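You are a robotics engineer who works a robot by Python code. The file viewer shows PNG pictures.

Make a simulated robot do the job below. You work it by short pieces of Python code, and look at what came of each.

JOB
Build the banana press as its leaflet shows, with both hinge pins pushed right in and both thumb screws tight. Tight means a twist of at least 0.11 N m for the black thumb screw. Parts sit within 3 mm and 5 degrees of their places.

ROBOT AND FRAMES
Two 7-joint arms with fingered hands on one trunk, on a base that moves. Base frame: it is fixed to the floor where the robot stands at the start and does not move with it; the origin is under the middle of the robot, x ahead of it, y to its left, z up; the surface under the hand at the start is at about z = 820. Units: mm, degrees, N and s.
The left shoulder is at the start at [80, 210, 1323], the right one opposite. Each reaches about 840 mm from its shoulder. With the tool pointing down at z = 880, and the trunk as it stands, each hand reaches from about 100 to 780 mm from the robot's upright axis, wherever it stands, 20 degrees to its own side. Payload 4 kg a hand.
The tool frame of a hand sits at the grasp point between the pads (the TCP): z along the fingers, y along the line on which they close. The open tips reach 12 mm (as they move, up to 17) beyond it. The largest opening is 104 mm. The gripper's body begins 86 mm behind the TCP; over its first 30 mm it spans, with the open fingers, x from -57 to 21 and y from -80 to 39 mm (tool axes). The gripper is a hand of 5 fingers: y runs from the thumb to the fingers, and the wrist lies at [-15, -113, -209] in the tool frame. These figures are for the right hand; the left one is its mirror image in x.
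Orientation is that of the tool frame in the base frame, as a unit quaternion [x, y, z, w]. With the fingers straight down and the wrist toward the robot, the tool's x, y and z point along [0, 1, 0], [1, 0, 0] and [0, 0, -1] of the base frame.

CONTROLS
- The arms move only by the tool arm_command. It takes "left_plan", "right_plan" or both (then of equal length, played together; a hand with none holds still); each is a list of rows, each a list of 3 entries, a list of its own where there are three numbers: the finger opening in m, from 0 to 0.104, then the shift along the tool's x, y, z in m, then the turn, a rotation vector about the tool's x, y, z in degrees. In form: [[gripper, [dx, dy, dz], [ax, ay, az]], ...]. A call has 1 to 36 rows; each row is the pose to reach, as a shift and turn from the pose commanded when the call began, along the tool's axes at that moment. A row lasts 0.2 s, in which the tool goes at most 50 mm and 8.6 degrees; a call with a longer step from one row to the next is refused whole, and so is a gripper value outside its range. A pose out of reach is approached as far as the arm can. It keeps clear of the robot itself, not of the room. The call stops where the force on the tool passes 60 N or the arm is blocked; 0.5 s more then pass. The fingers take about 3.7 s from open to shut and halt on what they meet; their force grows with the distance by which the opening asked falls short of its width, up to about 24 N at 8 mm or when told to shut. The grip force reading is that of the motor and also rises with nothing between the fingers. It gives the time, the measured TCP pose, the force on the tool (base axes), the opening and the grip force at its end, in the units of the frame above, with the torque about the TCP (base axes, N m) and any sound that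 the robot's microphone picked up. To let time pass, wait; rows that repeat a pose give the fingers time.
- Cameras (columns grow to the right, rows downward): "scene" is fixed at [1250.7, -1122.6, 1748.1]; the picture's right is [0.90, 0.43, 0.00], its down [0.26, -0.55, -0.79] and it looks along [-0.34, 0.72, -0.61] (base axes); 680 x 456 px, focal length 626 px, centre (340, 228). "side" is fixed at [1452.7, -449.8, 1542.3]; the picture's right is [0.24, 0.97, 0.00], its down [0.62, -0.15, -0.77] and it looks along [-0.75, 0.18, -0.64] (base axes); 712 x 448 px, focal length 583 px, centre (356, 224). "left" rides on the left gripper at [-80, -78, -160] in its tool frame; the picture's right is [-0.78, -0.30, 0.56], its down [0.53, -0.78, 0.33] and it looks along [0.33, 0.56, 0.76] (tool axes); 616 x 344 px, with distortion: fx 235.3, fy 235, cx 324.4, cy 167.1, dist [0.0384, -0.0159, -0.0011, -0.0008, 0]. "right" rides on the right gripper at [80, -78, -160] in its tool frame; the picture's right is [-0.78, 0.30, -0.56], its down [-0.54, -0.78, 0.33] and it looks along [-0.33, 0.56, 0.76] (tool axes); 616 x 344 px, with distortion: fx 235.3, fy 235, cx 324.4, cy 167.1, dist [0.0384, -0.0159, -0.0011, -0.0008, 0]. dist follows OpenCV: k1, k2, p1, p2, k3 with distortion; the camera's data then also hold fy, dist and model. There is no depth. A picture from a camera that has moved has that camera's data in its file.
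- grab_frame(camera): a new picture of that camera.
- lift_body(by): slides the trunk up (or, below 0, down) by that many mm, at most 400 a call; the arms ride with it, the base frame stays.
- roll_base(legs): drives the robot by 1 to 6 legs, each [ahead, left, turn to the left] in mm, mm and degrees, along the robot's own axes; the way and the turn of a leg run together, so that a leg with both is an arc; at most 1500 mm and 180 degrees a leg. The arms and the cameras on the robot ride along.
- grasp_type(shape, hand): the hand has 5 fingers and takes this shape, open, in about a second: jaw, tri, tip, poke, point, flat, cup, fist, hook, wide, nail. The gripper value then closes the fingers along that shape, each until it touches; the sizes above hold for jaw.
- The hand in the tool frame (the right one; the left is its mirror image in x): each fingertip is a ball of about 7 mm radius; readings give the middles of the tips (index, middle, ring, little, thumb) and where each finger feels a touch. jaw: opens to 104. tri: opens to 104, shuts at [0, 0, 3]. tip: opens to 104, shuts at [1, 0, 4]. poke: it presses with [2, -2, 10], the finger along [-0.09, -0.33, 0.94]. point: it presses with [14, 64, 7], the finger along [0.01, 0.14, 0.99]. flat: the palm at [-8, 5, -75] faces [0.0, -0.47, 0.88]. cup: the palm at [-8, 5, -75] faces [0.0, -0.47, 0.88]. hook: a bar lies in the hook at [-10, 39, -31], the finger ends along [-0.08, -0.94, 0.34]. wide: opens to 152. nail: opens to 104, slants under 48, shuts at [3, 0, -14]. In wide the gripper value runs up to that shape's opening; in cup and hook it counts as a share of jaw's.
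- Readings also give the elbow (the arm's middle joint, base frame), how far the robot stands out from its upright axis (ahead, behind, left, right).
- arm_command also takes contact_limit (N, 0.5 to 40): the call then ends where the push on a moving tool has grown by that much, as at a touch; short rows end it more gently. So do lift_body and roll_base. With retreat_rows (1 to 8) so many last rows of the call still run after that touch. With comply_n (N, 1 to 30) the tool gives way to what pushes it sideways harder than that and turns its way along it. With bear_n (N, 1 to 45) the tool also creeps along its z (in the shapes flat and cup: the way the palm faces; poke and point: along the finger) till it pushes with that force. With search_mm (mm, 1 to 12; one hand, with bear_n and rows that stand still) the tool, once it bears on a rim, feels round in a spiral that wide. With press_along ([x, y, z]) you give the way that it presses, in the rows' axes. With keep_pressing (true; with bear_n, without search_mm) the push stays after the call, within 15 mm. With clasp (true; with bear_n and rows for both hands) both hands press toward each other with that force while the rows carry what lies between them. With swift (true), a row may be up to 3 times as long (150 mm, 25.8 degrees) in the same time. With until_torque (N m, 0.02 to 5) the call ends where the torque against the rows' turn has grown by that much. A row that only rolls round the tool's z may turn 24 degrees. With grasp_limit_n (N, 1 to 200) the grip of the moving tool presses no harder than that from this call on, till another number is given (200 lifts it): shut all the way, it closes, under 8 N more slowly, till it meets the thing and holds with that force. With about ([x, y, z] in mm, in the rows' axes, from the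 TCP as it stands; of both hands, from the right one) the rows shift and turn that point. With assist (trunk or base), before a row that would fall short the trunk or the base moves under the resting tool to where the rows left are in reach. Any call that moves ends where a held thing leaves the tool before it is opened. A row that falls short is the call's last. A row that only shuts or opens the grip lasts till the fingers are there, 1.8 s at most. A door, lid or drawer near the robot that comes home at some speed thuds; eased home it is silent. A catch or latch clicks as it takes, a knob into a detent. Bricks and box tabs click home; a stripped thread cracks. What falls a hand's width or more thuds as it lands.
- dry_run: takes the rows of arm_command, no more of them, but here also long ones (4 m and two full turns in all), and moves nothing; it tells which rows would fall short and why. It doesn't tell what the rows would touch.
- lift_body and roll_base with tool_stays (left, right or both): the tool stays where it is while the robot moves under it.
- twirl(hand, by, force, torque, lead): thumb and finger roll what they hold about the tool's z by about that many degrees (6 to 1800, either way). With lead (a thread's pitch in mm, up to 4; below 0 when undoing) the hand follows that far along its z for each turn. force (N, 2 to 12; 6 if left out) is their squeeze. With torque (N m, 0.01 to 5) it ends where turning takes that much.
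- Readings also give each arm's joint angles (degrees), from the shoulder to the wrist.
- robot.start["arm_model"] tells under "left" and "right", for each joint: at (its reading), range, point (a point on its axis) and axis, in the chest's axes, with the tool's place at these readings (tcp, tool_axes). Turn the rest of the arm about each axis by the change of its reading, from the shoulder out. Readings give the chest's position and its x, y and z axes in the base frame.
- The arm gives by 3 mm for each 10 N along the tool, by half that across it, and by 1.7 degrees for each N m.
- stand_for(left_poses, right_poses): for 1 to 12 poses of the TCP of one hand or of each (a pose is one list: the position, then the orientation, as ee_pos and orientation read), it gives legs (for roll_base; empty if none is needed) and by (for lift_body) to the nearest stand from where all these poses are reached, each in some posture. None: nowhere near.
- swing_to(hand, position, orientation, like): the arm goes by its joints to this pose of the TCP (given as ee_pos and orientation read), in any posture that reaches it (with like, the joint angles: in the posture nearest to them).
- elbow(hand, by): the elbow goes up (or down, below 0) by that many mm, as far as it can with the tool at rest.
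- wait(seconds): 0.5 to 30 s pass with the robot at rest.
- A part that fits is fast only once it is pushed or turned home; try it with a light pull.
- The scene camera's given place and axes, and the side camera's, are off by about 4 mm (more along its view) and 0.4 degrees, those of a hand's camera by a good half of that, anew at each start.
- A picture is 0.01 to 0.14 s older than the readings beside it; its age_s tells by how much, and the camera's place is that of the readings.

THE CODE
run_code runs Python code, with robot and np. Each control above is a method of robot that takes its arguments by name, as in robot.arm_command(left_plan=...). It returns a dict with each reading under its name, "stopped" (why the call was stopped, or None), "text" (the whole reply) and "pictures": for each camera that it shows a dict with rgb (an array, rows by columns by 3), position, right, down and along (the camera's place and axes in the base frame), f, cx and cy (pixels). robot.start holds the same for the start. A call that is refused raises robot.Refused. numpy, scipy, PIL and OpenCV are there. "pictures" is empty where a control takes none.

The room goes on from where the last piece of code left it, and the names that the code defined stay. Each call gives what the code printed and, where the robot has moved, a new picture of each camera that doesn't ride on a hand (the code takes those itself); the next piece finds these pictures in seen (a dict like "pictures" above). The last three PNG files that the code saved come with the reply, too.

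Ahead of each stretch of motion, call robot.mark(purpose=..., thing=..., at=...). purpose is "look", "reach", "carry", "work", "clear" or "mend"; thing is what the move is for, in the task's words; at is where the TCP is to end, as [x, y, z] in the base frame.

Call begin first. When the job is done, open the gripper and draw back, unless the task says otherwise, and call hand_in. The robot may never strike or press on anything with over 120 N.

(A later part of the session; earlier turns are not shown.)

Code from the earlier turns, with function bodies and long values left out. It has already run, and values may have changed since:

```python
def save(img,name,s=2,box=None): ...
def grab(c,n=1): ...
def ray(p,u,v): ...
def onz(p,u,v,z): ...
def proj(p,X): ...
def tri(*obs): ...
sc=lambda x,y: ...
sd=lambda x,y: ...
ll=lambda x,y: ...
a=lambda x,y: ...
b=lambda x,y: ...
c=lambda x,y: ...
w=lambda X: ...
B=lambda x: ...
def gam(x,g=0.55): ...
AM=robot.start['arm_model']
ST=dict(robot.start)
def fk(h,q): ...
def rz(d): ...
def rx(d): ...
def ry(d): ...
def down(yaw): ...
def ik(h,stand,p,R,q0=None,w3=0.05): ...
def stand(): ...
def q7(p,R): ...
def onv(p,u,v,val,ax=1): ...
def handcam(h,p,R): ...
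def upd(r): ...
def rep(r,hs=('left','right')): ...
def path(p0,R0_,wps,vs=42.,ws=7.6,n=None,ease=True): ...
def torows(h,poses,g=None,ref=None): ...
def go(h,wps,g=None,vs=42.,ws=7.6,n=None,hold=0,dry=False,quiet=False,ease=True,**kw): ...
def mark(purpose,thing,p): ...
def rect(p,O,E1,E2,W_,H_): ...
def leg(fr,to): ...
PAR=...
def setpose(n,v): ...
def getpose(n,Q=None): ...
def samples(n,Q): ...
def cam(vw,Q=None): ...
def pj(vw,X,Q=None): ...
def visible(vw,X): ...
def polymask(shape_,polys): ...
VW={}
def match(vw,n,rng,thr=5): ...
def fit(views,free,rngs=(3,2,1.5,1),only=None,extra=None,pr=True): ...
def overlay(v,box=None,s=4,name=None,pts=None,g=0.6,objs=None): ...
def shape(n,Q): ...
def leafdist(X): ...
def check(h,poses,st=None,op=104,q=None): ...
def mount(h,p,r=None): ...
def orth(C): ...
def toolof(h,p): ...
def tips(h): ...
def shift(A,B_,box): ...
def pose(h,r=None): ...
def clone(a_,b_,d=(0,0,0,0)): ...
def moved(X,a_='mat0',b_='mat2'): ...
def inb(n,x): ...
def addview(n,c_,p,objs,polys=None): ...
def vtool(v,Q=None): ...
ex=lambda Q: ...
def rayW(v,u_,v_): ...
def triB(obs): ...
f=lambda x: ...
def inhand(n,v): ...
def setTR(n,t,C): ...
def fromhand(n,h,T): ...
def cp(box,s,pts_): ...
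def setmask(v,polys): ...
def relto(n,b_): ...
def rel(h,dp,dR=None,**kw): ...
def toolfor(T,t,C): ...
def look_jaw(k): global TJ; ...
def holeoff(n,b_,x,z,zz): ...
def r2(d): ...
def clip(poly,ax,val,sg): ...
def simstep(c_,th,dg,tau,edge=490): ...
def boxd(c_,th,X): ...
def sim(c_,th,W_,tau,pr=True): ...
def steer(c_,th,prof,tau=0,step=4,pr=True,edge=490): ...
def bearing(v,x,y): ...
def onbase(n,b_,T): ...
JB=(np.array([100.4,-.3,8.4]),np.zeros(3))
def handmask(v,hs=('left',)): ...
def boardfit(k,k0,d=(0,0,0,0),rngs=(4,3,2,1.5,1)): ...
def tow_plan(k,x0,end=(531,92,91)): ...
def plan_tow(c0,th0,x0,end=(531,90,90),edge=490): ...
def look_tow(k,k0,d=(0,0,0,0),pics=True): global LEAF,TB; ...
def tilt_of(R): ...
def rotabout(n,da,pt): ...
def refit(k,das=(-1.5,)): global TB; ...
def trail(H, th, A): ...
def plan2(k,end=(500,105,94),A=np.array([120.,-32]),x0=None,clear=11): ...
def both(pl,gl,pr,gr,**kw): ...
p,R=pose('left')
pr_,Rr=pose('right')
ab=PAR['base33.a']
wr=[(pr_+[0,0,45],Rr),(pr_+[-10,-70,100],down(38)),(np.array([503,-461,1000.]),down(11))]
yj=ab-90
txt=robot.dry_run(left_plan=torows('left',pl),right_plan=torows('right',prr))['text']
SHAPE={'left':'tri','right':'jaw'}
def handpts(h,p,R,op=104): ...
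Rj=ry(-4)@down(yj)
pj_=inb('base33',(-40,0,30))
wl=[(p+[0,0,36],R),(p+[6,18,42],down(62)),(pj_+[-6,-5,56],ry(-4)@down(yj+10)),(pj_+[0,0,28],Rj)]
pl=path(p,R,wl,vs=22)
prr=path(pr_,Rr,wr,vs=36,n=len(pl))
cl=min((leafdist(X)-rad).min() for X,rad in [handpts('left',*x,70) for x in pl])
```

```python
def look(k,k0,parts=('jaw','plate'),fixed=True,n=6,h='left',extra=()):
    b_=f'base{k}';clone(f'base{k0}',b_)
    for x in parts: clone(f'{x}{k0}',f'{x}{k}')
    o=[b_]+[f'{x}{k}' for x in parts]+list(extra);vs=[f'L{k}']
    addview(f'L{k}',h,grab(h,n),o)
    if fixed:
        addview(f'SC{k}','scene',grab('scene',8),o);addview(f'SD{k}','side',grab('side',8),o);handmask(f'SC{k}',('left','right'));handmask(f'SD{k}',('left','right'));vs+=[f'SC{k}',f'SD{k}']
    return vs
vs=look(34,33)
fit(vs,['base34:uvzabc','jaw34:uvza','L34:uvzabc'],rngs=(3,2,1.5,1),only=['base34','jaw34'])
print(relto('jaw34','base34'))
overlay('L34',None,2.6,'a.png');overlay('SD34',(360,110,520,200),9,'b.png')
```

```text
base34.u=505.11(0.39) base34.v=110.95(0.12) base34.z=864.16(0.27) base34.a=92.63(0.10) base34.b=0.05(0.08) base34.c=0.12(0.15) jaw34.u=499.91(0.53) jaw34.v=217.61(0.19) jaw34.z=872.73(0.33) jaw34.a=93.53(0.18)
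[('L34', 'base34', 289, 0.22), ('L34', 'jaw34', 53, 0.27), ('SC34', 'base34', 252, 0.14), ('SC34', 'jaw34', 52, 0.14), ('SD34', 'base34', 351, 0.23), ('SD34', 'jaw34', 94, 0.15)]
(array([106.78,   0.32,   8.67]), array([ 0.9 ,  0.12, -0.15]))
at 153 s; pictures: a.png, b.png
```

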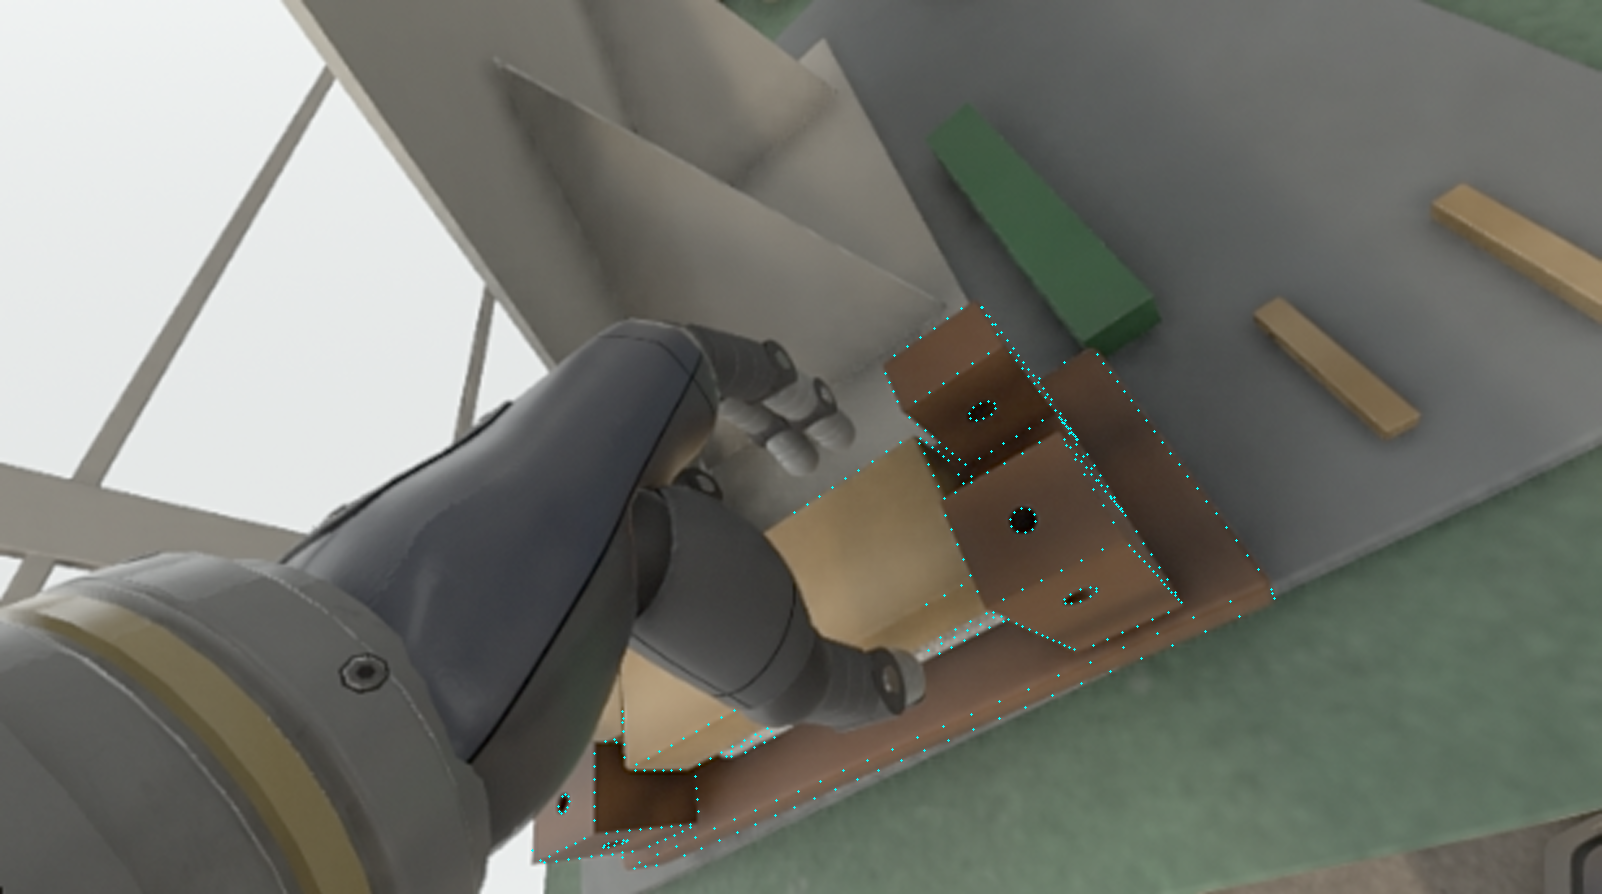

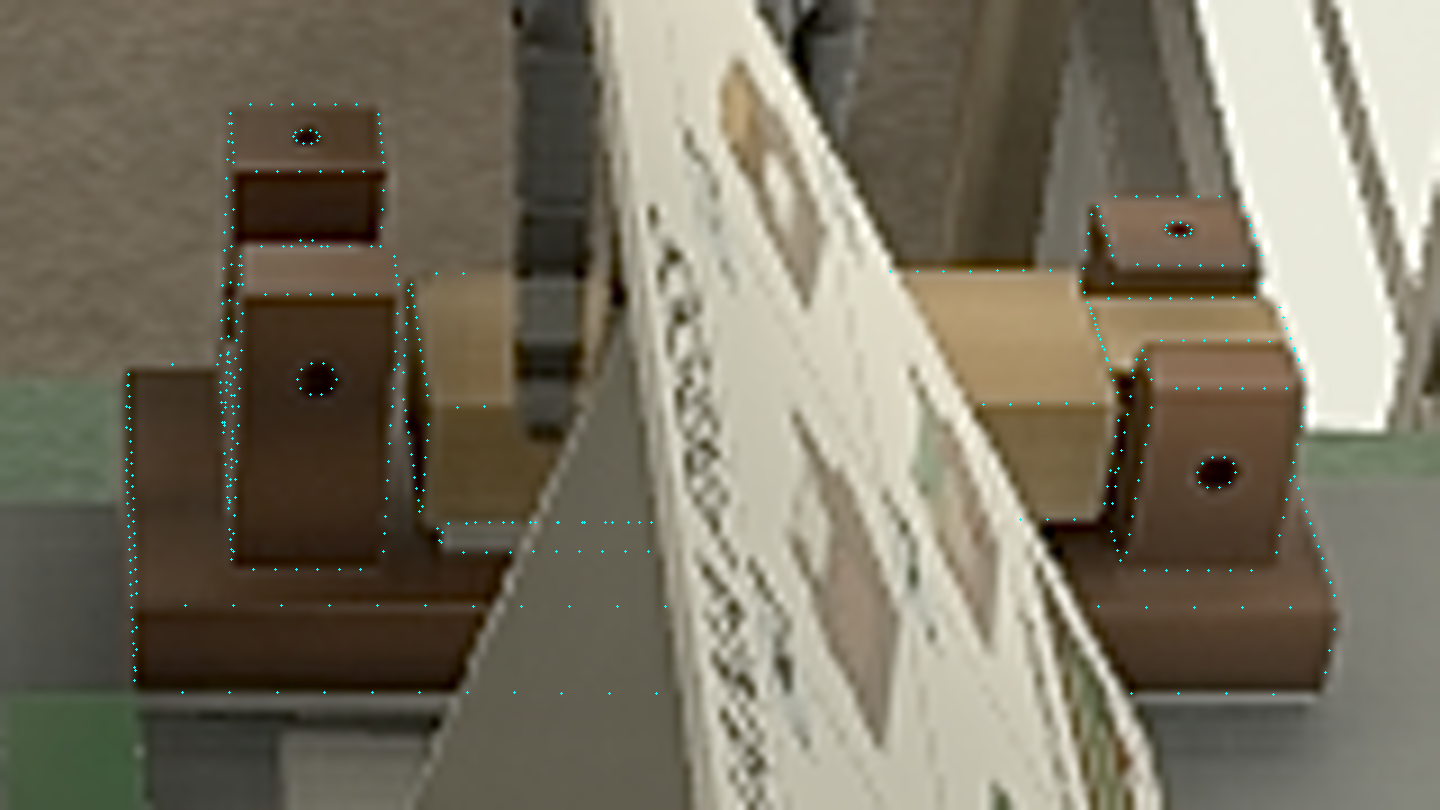

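```python
tb,Rb=getpose('base34');print('cam-vs-read',(vtool('L34')[0]-pose('left')[0]).round(2))
Rj=ry(-4)@down(PAR['base34.a']-90)
go('left',[(inb('base34',(-40,-1.5,30)),Rj)],g=64,vs=9,quiet=True)
r=go('left',[pose('left')],g=46,hold=1,grasp_limit_n=10)
mark('mend','wooden jaw',inb('base34',(-46.8,0,30)))
r=rel('left',Rb@[-6.8,1.5,0.3],vs=2.5,hold=1)
vs=look(35,34);onbase('jaw35','base35',JB)
fit(vs,['base35:uvzabc','jaw35:uvza','L35:uvzabc'],rngs=(3,2,1.5,1),only=['base35','jaw35'])
print(relto('jaw35','base35'))
overlay('L35',(180,80,520,344),4.4,'a.png');overlay('SD35',(360,110,520,200),9,'b.png')
```

```text
cam-vs-read [-0.85 -0.72  0.26]
stopped: None t 156.2
left [509.3  70.8 894.6] y [0.997 0.046 0.069] z [ 0.069 -0.001 -0.998] 
  F [ 0.  -0.4  0. ] T [ 0.03  0.08 -0.02] open 51.2 gf 9.5 
  q [19.3, 7.8, 3.4, 98.0, 20.6, -70.4, -31.5] elb [142.3 -74.4 998.9]
  > left_mean force: [0.17, -0.02, 0.07]
  > left_touch: [[-8.4, 27.8, 3.8], [9.1, 28.0, 2.2], -, -, [0.1, -28.0, 3.1]]
  > right_mean force: [0.21, 0.23, 0.23]
  > left joints allow a turn about the tool's z of: [180.0, -210.0]
  stand [  86.7 -305.9   10.7 1296.5]
stopped: None t 157.4
left [507.1  63.7 894.4] y [0.997 0.045 0.067] z [ 0.067 -0.001 -0.998] 
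  F [ 0.4  0.8 -0.4] T [ 0.01  0.01 -0.01] open 51.2 gf 10.3 
  q [18.7, 6.8, 3.0, 99.1, 20.1, -70.1, -30.5] elb [139.4 -80.1 995.3]
  > left_touch: [[-8.2, 28.0, 4.7], [9.5, 28.6, 3.8], -, -, [-0.1, -28.0, 2.4]]
  > left joints allow a turn about the tool's z of: [180.0, -210.0]
  stand [  86.7 -305.9   10.7 1296.5]
base35.u=505.28(0.41) base35.v=110.97(0.13) base35.z=864.21(0.29) base35.a=92.57(0.10) base35.b=0.05(0.08) base35.c=0.11(0.15) jaw35.u=500.02(0.55) jaw35.v=210.64(0.34) jaw35.z=872.79(0.37) jaw35.a=92.77(0.20)
[('L35', 'base35', 265, 0.23), ('L35', 'jaw35', 30, 0.26), ('SC35', 'base35', 231, 0.13), ('SC35', 'jaw35', 40, 0.25), ('SD35', 'base35', 356, 0.24), ('SD35', 'jaw35', 67, 0.28)]
(array([99.8 ,  0.8 ,  8.67]), array([ 0.19, -0.  ,  0.01]))
at 157 s; pictures: scene, side, a.png, b.png
```

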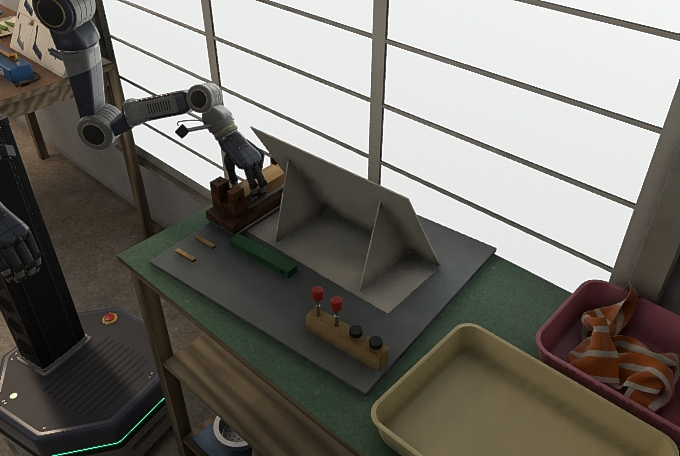

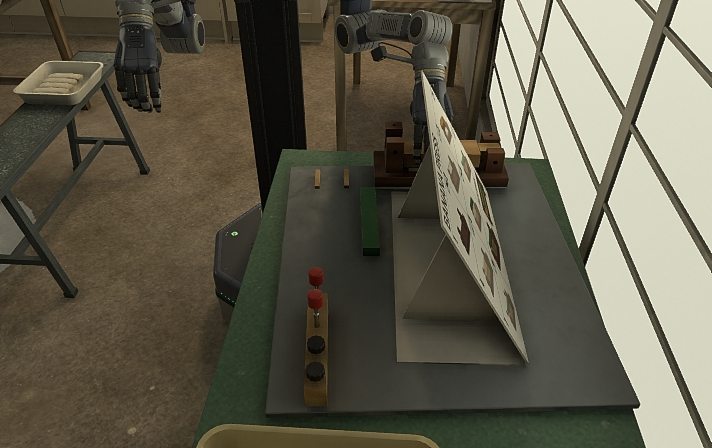

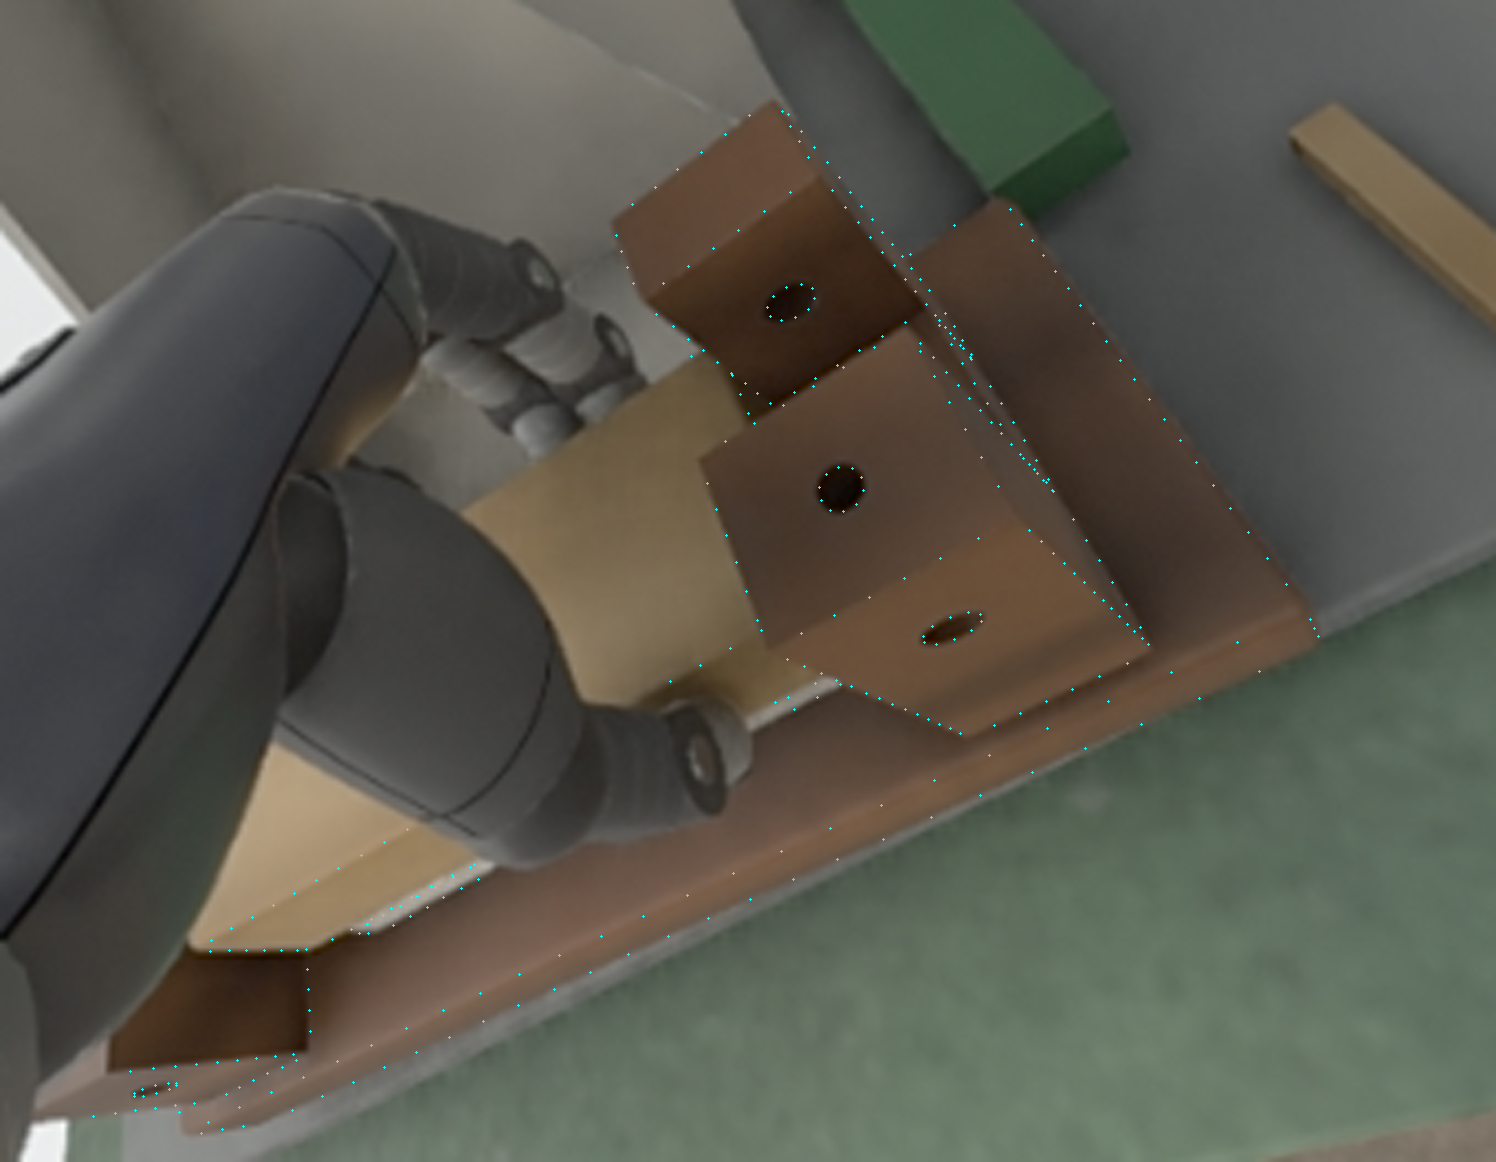

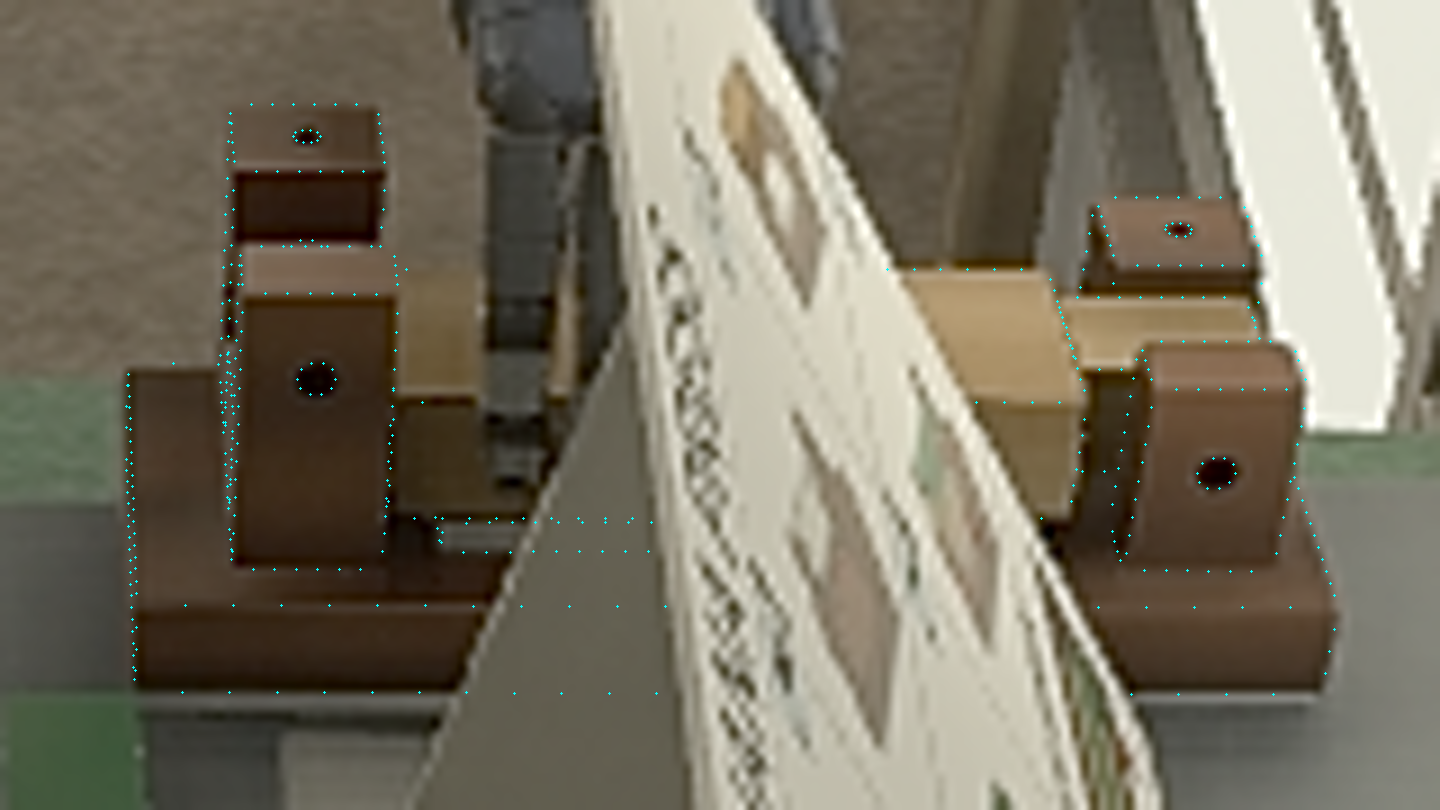

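```python
print(AM['left']['range'])
tb,Rb=getpose('base35')
def pinR(Rb,roll=0): return np.stack([-Rb[:,2],Rb[:,0],-Rb[:,1]],1)@rz(roll)
print(pinR(Rb).round(2),np.linalg.det(pinR(Rb)))
def margin(q,h='left'):
    rg=np.array(AM[h]['range']);return float(np.minimum(q-rg[:,0],rg[:,1]-q).min())
def jobs(roll=0,yr=75):
    return dict(pA=(inb('rack33',(-68,0,0))*[1,1,0]+[0,0,932],down(yr)),pBup=(inb('rack33',(-23,0,0))*[1,1,0]+[0,0,985],down(yr)),
     s2=(inb('rack33',(68,0,0))*[1,1,0]+[0,0,885],down(yr-20)),p1pre=(inb('base35',(100,150,26)),pinR(Rb,roll)),p1in=(inb('base35',(100,58,26)),pinR(Rb,roll)),
     p2pre=(inb('base35',(-100,150,50)),pinR(Rb,roll)),p2in=(inb('base35',(-100,58,50)),pinR(Rb,roll)),
     gp=(inb('green33',(-74,0,14)),down(94)),gs=(inb('base35',(-26,0,54)),down(2.6)),sl=(inb('base35',(100,31,62)),down(75)),st=(inb('base35',(-100,31,86)),down(75)))
for st in[(450,-535,25,1250),(450,-535,40,1250),(480,-540,40,1250),(450,-535,25,1180)]:
    print(st)
    for n,(p_,R_) in jobs().items():
        q,e,J=ik('left',st,p_,R_,[20,10,0,90,0,-60,0]);print('  ',n,q,e,margin(q),J[1],round(np.linalg.norm(J[2]-J[0])))
save(gam(VW['SC35']['p']['rgb'],.6),'a.png',10,(295,275,405,385));save(gam(VW['SD35']['p']['rgb'],.6),'b.png',8,(285,260,350,410))
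```

```text
[[-107.0, 107.0], [-66.0, 124.0], [-147.0, 147.0], [2.0, 147.0], [-164.0, 164.0], [-115.0, 115.0], [-172.0, 172.0]]
[[-0.   -0.04  1.  ]
 [-0.    1.    0.04]
 [-1.   -0.   -0.  ]] 1.0000000000000004
(450, -535, 25, 1250)
   pA [ -9.  39.  -5.  74. -29. -94.  56.] 0.0 21.0 [ 601. -260. 1005.] 455
   pBup [-10.  52.  -5.  63. -29. -96.  56.] 0.0 19.0 [ 650. -251. 1049.] 490
   s2 [ -9.  59.  -8.  29. -21. -63.  50.] 0.0 27.0 [ 673. -240. 1081.] 571
   p1pre [101.  52.  42.   2.  51. -87. -37.] 10.9 0.0 [ 314. -119. 1052.] 599
   p1in [ 81.  41.  43.  24.  62. -85. -30.] 0.0 22.0 [ 398. -130. 1013.] 579
   p2pre [-10. -28.  97.  64. 121. -84. -20.] 0.0 31.0 [ 306. -365.  984.] 487
   p2in [ 69.  -1.  39.  78.  90. -93. -14.] 0.0 22.0 [ 449. -333.  951.] 443
   gp [ 14.   3.  -3. 104. -31. -86.  55.] 0.0 29.0 [ 430. -313.  950.] 340
   gs [  65.   32.    9.   82.   35. -113.  -80.] 0.0 2.0 [ 438. -167.  986.] 426
   sl [ 57.  35.  13.  81.   5. -80. -20.] 0.0 35.0 [ 459. -159.  992.] 431
   st [ 46.   4.  19. 127.   8. -95. -13.] 0.0 20.0 [ 441. -311.  950.] 233
(450, -535, 40, 1250)
   pA [-23.  50.  -9.  56. -26. -88.  62.] 0.0 27.0 [ 584. -256. 1043.] 512
   pBup [-25.  64.  -9.  41. -25. -88.  62.] 0.0 27.0 [ 627. -250. 1100.] 548
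   s2 [-26.  74. -12.   2. -20. -48.  57.] 23.2 0.0 [ 650. -250. 1149.] 599
   p1pre [ 77.  49.  42.   7.  56. -84. -36.] 0.0 5.0 [ 292. -124. 1040.] 597
   p1in [ 56.  37.  42.  29.  68. -79. -29.] 0.0 27.0 [ 373. -152. 1003.] 570
   p2pre [-18. -19.  92.  72. 112. -81. -16.] 0.0 34.0 [ 296. -376.  965.] 462
   p2in [ 56.  -7.  22.  82.  95. -80. -14.] 0.0 35.0 [ 390. -374.  954.] 428
   gp [ -1.  13.  -8.  93. -31. -88.  60.] 0.0 27.0 [ 413. -289.  954.] 386
   gs [  46.   34.    3.   80.   37. -106.  -73.] 0.0 9.0 [ 389. -173.  990.] 436
   sl [ 39.  37.   6.  77.   3. -77. -10.] 0.0 38.0 [ 409. -163.  997.] 445
   st [ 29.   7.   7. 123.  -0. -93.  -1.] 0.0 22.0 [ 386. -306.  950.] 251
(480, -540, 40, 1250)
   pA [-21.  45.  -9.  65. -26. -91.  58.] 0.0 24.0 [ 592. -260. 1024.] 485
   pBup [-23.  58.  -9.  53. -25. -92.  59.] 0.0 23.0 [ 638. -253. 1073.] 520
   s2 [-25.  74. -13.   2. -17. -50.  55.] 0.6 0.0 [ 679. -250. 1148.] 599
   p1pre [ 82.  52.  42.   2.  52. -84. -37.] 9.8 0.0 [ 300. -128. 1052.] 600
   p1in [ 63.  42.  42.  21.  64. -81. -32.] 0.0 19.0 [ 379. -141. 1016.] 582
   p2pre [-26. -25.  96.  67. 120. -80. -19.] 0.0 35.0 [ 290. -376.  978.] 479
   p2in [ 57.  -2.  28.  78.  92. -86. -14.] 0.0 29.0 [ 420. -355.  951.] 440
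   gp [  3.   9.  -8.  97. -30. -86.  56.] 0.0 29.0 [ 425. -306.  951.] 367
   gs [  50.   35.    4.   78.   37. -109.  -76.] 0.0 6.0 [ 409. -173.  992.] 441
   sl [ 43.  37.   7.  76.   5. -77. -15.] 0.0 38.0 [ 430. -164.  999.] 447
   st [ 34.   7.  10. 123.   4. -94.  -7.] 0.0 21.0 [ 415. -311.  950.] 250
(450, -535, 25, 1180)
   pA [  -9.   46.   -5.   77.  -30. -103.   51.] 0.0 12.0 [ 629. -253.  959.] 444
   pBup [ -10.   59.   -5.   64.  -29. -104.   51.] 0.0 11.0 [ 674. -245. 1011.] 487
   s2 [ -9.  62.  -7.  38. -19. -73.  45.] 0.0 36.0 [ 680. -238. 1024.] 556
   p1pre [ 91.  47.  41.  28.  57. -95. -21.] 0.0 16.0 [ 356. -116.  965.] 573
   p1in [ 73.  36.  41.  46.  67. -88. -14.] 0.0 27.0 [ 425. -145.  930.] 536
   p2pre [ -5. -29.  97.  79. 120. -82.  -7.] 0.0 33.0 [ 305. -379.  918.] 439
   p2in [ 69.  -2.  38.  92.  91. -92.  -0.] 0.0 23.0 [ 449. -337.  881.] 390
   gp [ 12.  10.  -1. 111. -31. -98.  47.] 0.0 17.0 [ 459. -291.  881.] 306
   gs [  80.   40.  -14.   86.   52. -115.  -64.] 0.0 0.0 [ 382. -139.  939.] 412
   sl [ 58.  42.  12.  85.   4. -91. -18.] 0.0 24.0 [ 461. -126.  945.] 418
   st [  50.   20.   17.  130.    5. -114.  -14.] 0.0 1.0 [ 463. -230.  892.] 216
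at 157 s; pictures: a.png, b.png
```

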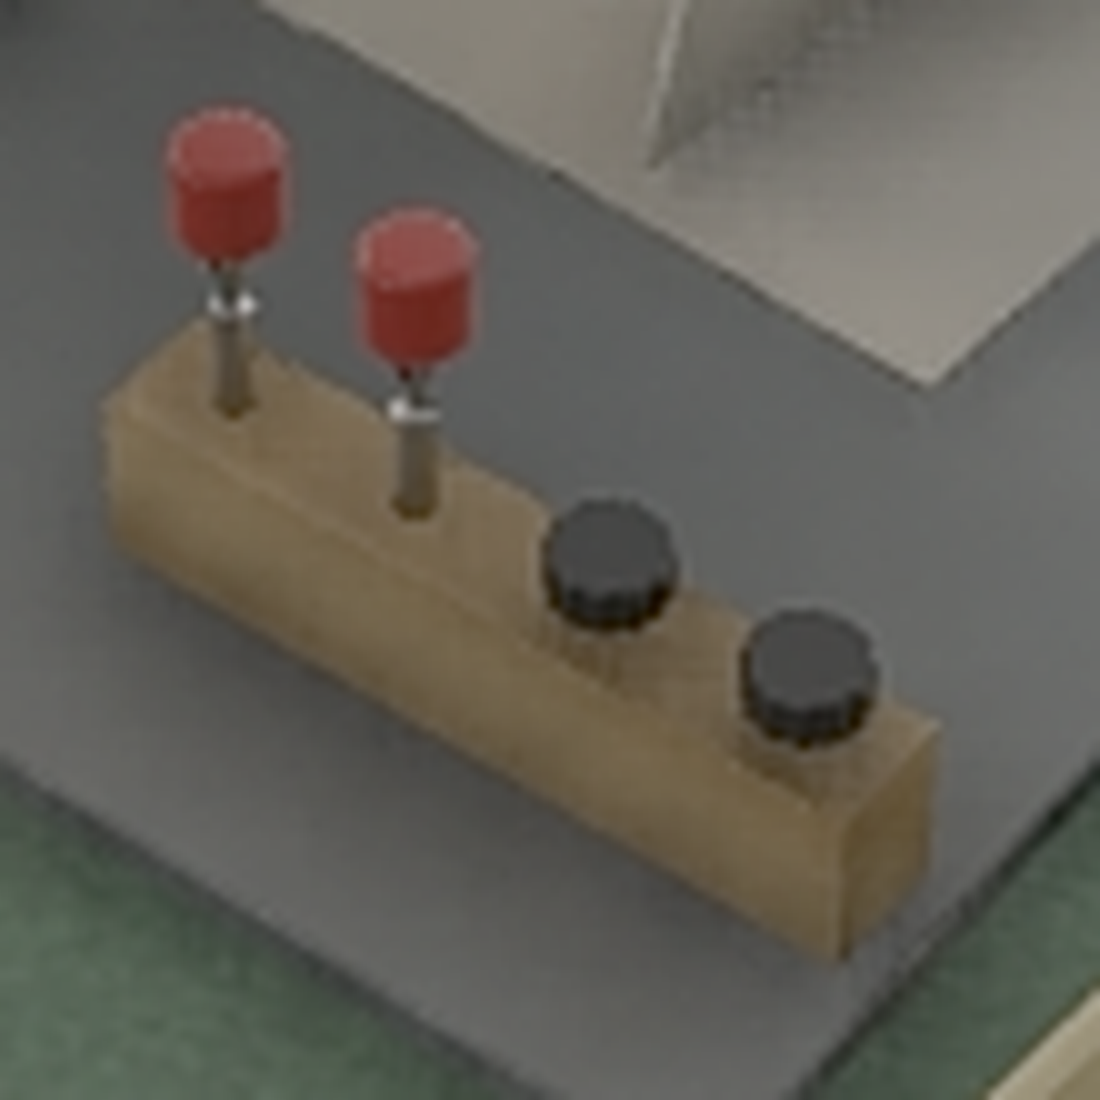

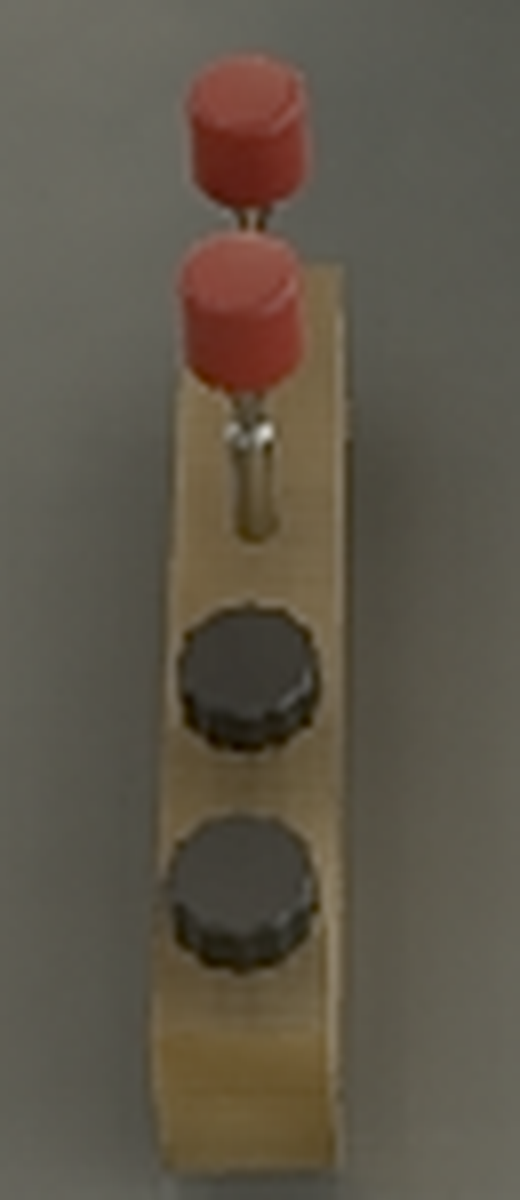

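```python
p,R=pose('left')
wl=[(p+[-2,0,24],R),(p+[-14,-6,64],ry(-4)@down(6)),(np.array([500,5,1000.]),down(22)),(np.array([545,-55,1045.]),down(40)),(np.array([613,-76,1078.]),down(55))]
pl=path(p,R,wl,vs=34)
cl=[round((leafdist(X)-rad).min()) for X,rad in [handpts('left',*x,64) for x in pl]];print(cl)
mark('clear','wooden jaw',wl[-1][0])
go('left',[(p,R)],g=66,quiet=True,grasp_limit_n=200);print(ST['left_opening'])
r=go('left',wl,vs=34,g=[66]*3+[42]*(len(pl)-3))
vs=look(36,35)[1:]
fit(vs,['base36:uva','jaw36:uva'],rngs=(2,1.5,1),only=['base36','jaw36'])
print(relto('jaw36','base36'))
overlay('SD36',(360,110,520,200),9,'b.png')
```

```text
[18, 24, 21, 25, 33, 35, 40, 53, 64, 71, 74]
66.3
stopped: None t 162.0
left [ 613.3  -75.5 1077.5] y [0.575 0.818 0.005] z [ 0.001  0.006 -1.   ] 
  F [ 0.1  0.4 -0.2] T [ 0.02 -0.01 -0.01] open 40.9 gf 0.0 
  q [-14.3, 46.8, -10.2, 85.2, -28.8, -112.5, 50.9] elb [ 330.7  -93.6 1075.1]
  > left joints allow a turn about the tool's z of: [180.0, -90.0]
  stand [  86.7 -305.9   10.7 1296.1]
base36.u=505.31(0.21) base36.v=111.04(0.11) base36.a=92.49(0.11) jaw36.u=499.70(0.65) jaw36.v=211.16(0.36) jaw36.a=92.77(0.34)
[('SC36', 'base36', 258, 0.14), ('SC36', 'jaw36', 71, 0.15), ('SD36', 'base36', 336, 0.23), ('SD36', 'jaw36', 73, 0.29)]
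(array([100.26,   1.27,   8.67]), array([ 0.28, -0.  ,  0.01]))
at 162 s; pictures: scene, side, b.png
```

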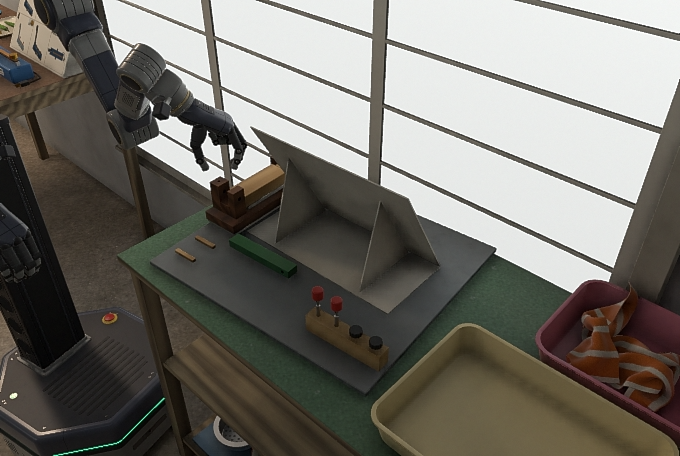

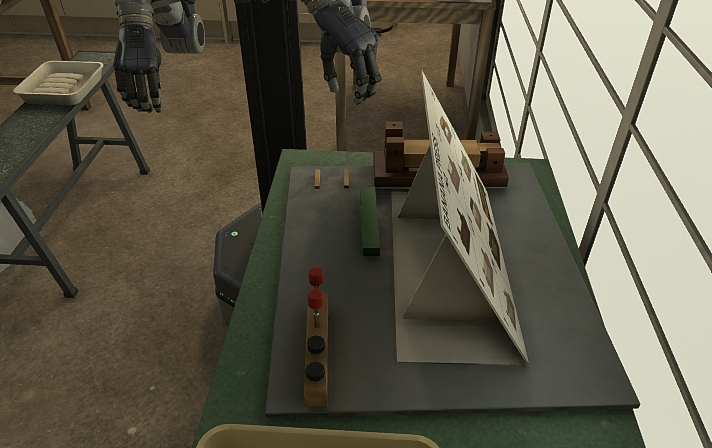

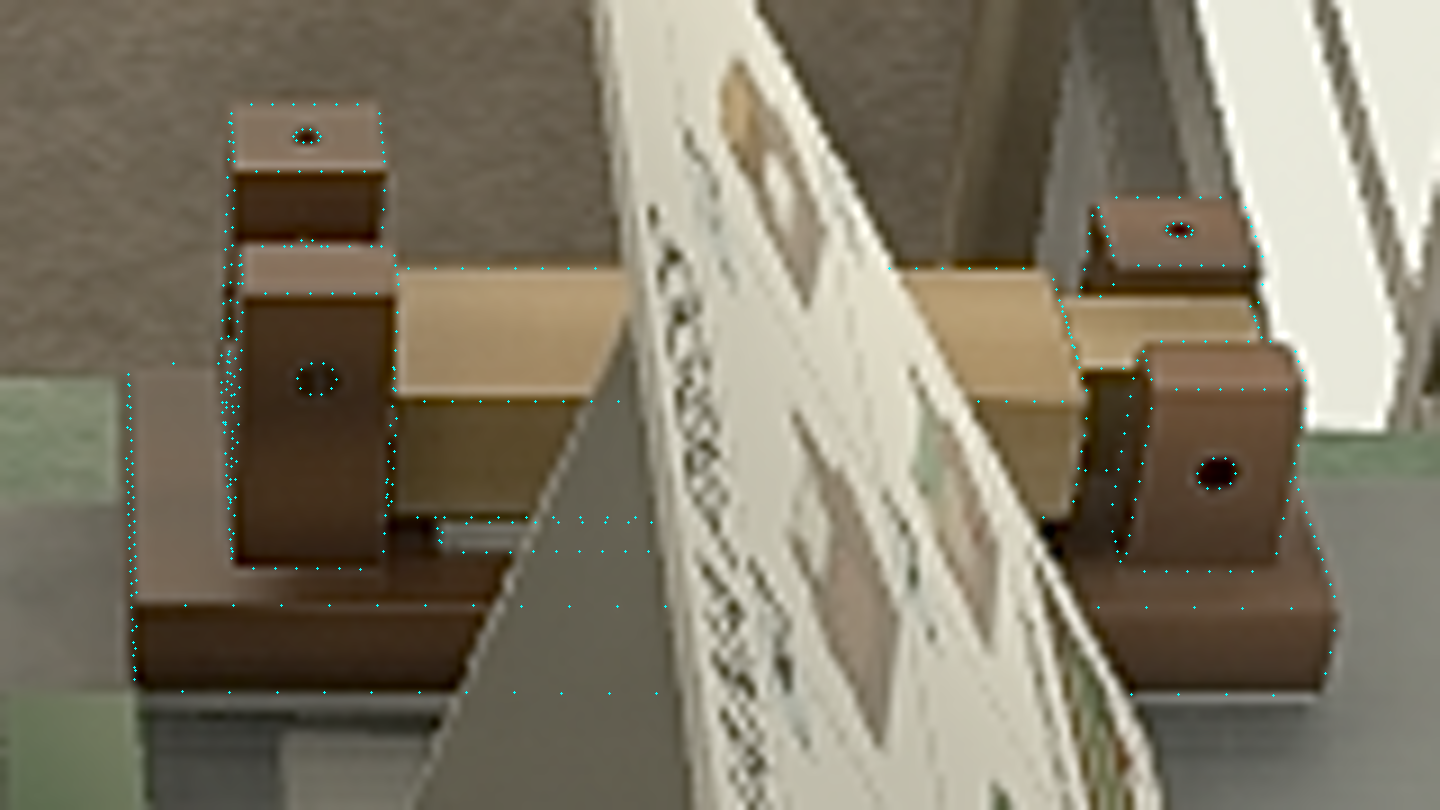

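```python
s0=stand();s1=(225,-520,18);s2=(425,-537,25)
mark('reach','first hinge pin',[878,-182,1078])
r=upd(robot.roll_base(legs=[leg(s0,s1),leg(s1,s2)]));rep(r)
```

```text
stopped: None t 165.7
left [ 870.8 -181.5 1077.9] y [0.349 0.937 0.003] z [-0.     0.003 -1.   ] 
  F [-0.6 -0.1 -0.2] T [-0.02 -0.01  0.03] open 40.9 gf 0.2 
  q [-14.2, 46.7, -10.1, 85.4, -28.7, -112.5, 50.8] elb [ 599.8 -267.8 1077.2]
right [ 861.9 -581.7  989.6] y [ 0.902  0.431 -0.009] z [-0.003 -0.014 -1.   ] 
  F [-0.   0.5 -0.3] T [ 0.02 -0.04 -0.02] open 30.6 gf 0.0 
  q [15.4, -2.1, -5.9, 131.2, 5.2, -92.9, -8.2] elb [ 552.9 -701.6  993.8]
  stand [ 422.3 -535.8   25.2 1295.7]
at 166 s; pictures: scene, side
```

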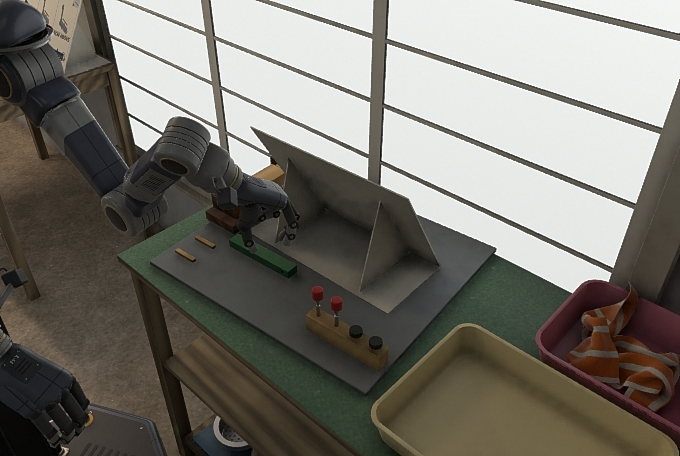

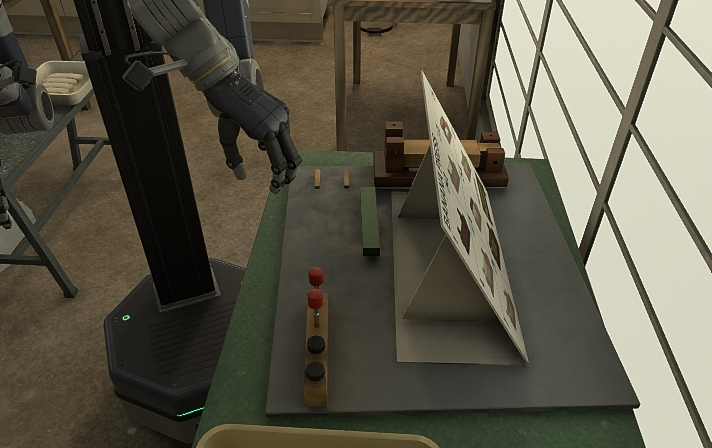

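```python
mark('reach','first hinge pin',[909,-106,930])
r=upd(robot.lift_body(by=-76));rep(r,('left',))
clone('rack33','rack37');clone('mat33','mat37');clone('green33','green37')
o=['rack37','mat37','green37']
addview('L37','left',grab('left',8),o);addview('SC37','scene',grab('scene',12),o);addview('SD37','side',grab('side',12),o);handmask('SC37',('left','right'));handmask('SD37',('left','right'))
fit(['L37','SC37','SD37'],['rack37:uva','L37:uvzabc'],rngs=(4,3,2,1.5,1));print([round(PAR['L37.'+c],2) for c in 'uvzabc'])
overlay('L37',None,2.6,'a.png')
```

```text
stopped: None t 167.2
left [ 871.3 -181.  1002.8] y [0.35  0.937 0.004] z [ 0.001  0.004 -1.   ] 
  F [-0.2 -0.6  0.2] T [0.01 0.01 0.03] open 40.9 gf 0.1 
  q [-14.3, 46.9, -10.1, 85.3, -28.7, -112.5, 50.7] elb [ 603.  -272.6  999.3]
  stand [ 422.2 -535.9   25.2 1219.1]
rack37.u=976.70(0.30) rack37.v=-101.27(0.12) rack37.a=4.34(0.11)
[('L37', 'rack37', 85, 0.13), ('L37', 'mat37', 78, 0.13), ('L37', 'green37', 33, 0.12), ('SC37', 'rack37', 94, 0.13), ('SC37', 'mat37', 100, 0.37), ('SC37', 'green37', 10, 0.12), ('SD37', 'rack37', 92, 0.24), ('SD37', 'mat37', 130, 0.12), ('SD37', 'green37', 108, 0.25)]
[0.28, 0.76, -1.68, -0.07, 0.05, -0.09]
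at 167 s; pictures: scene, side, a.png
```

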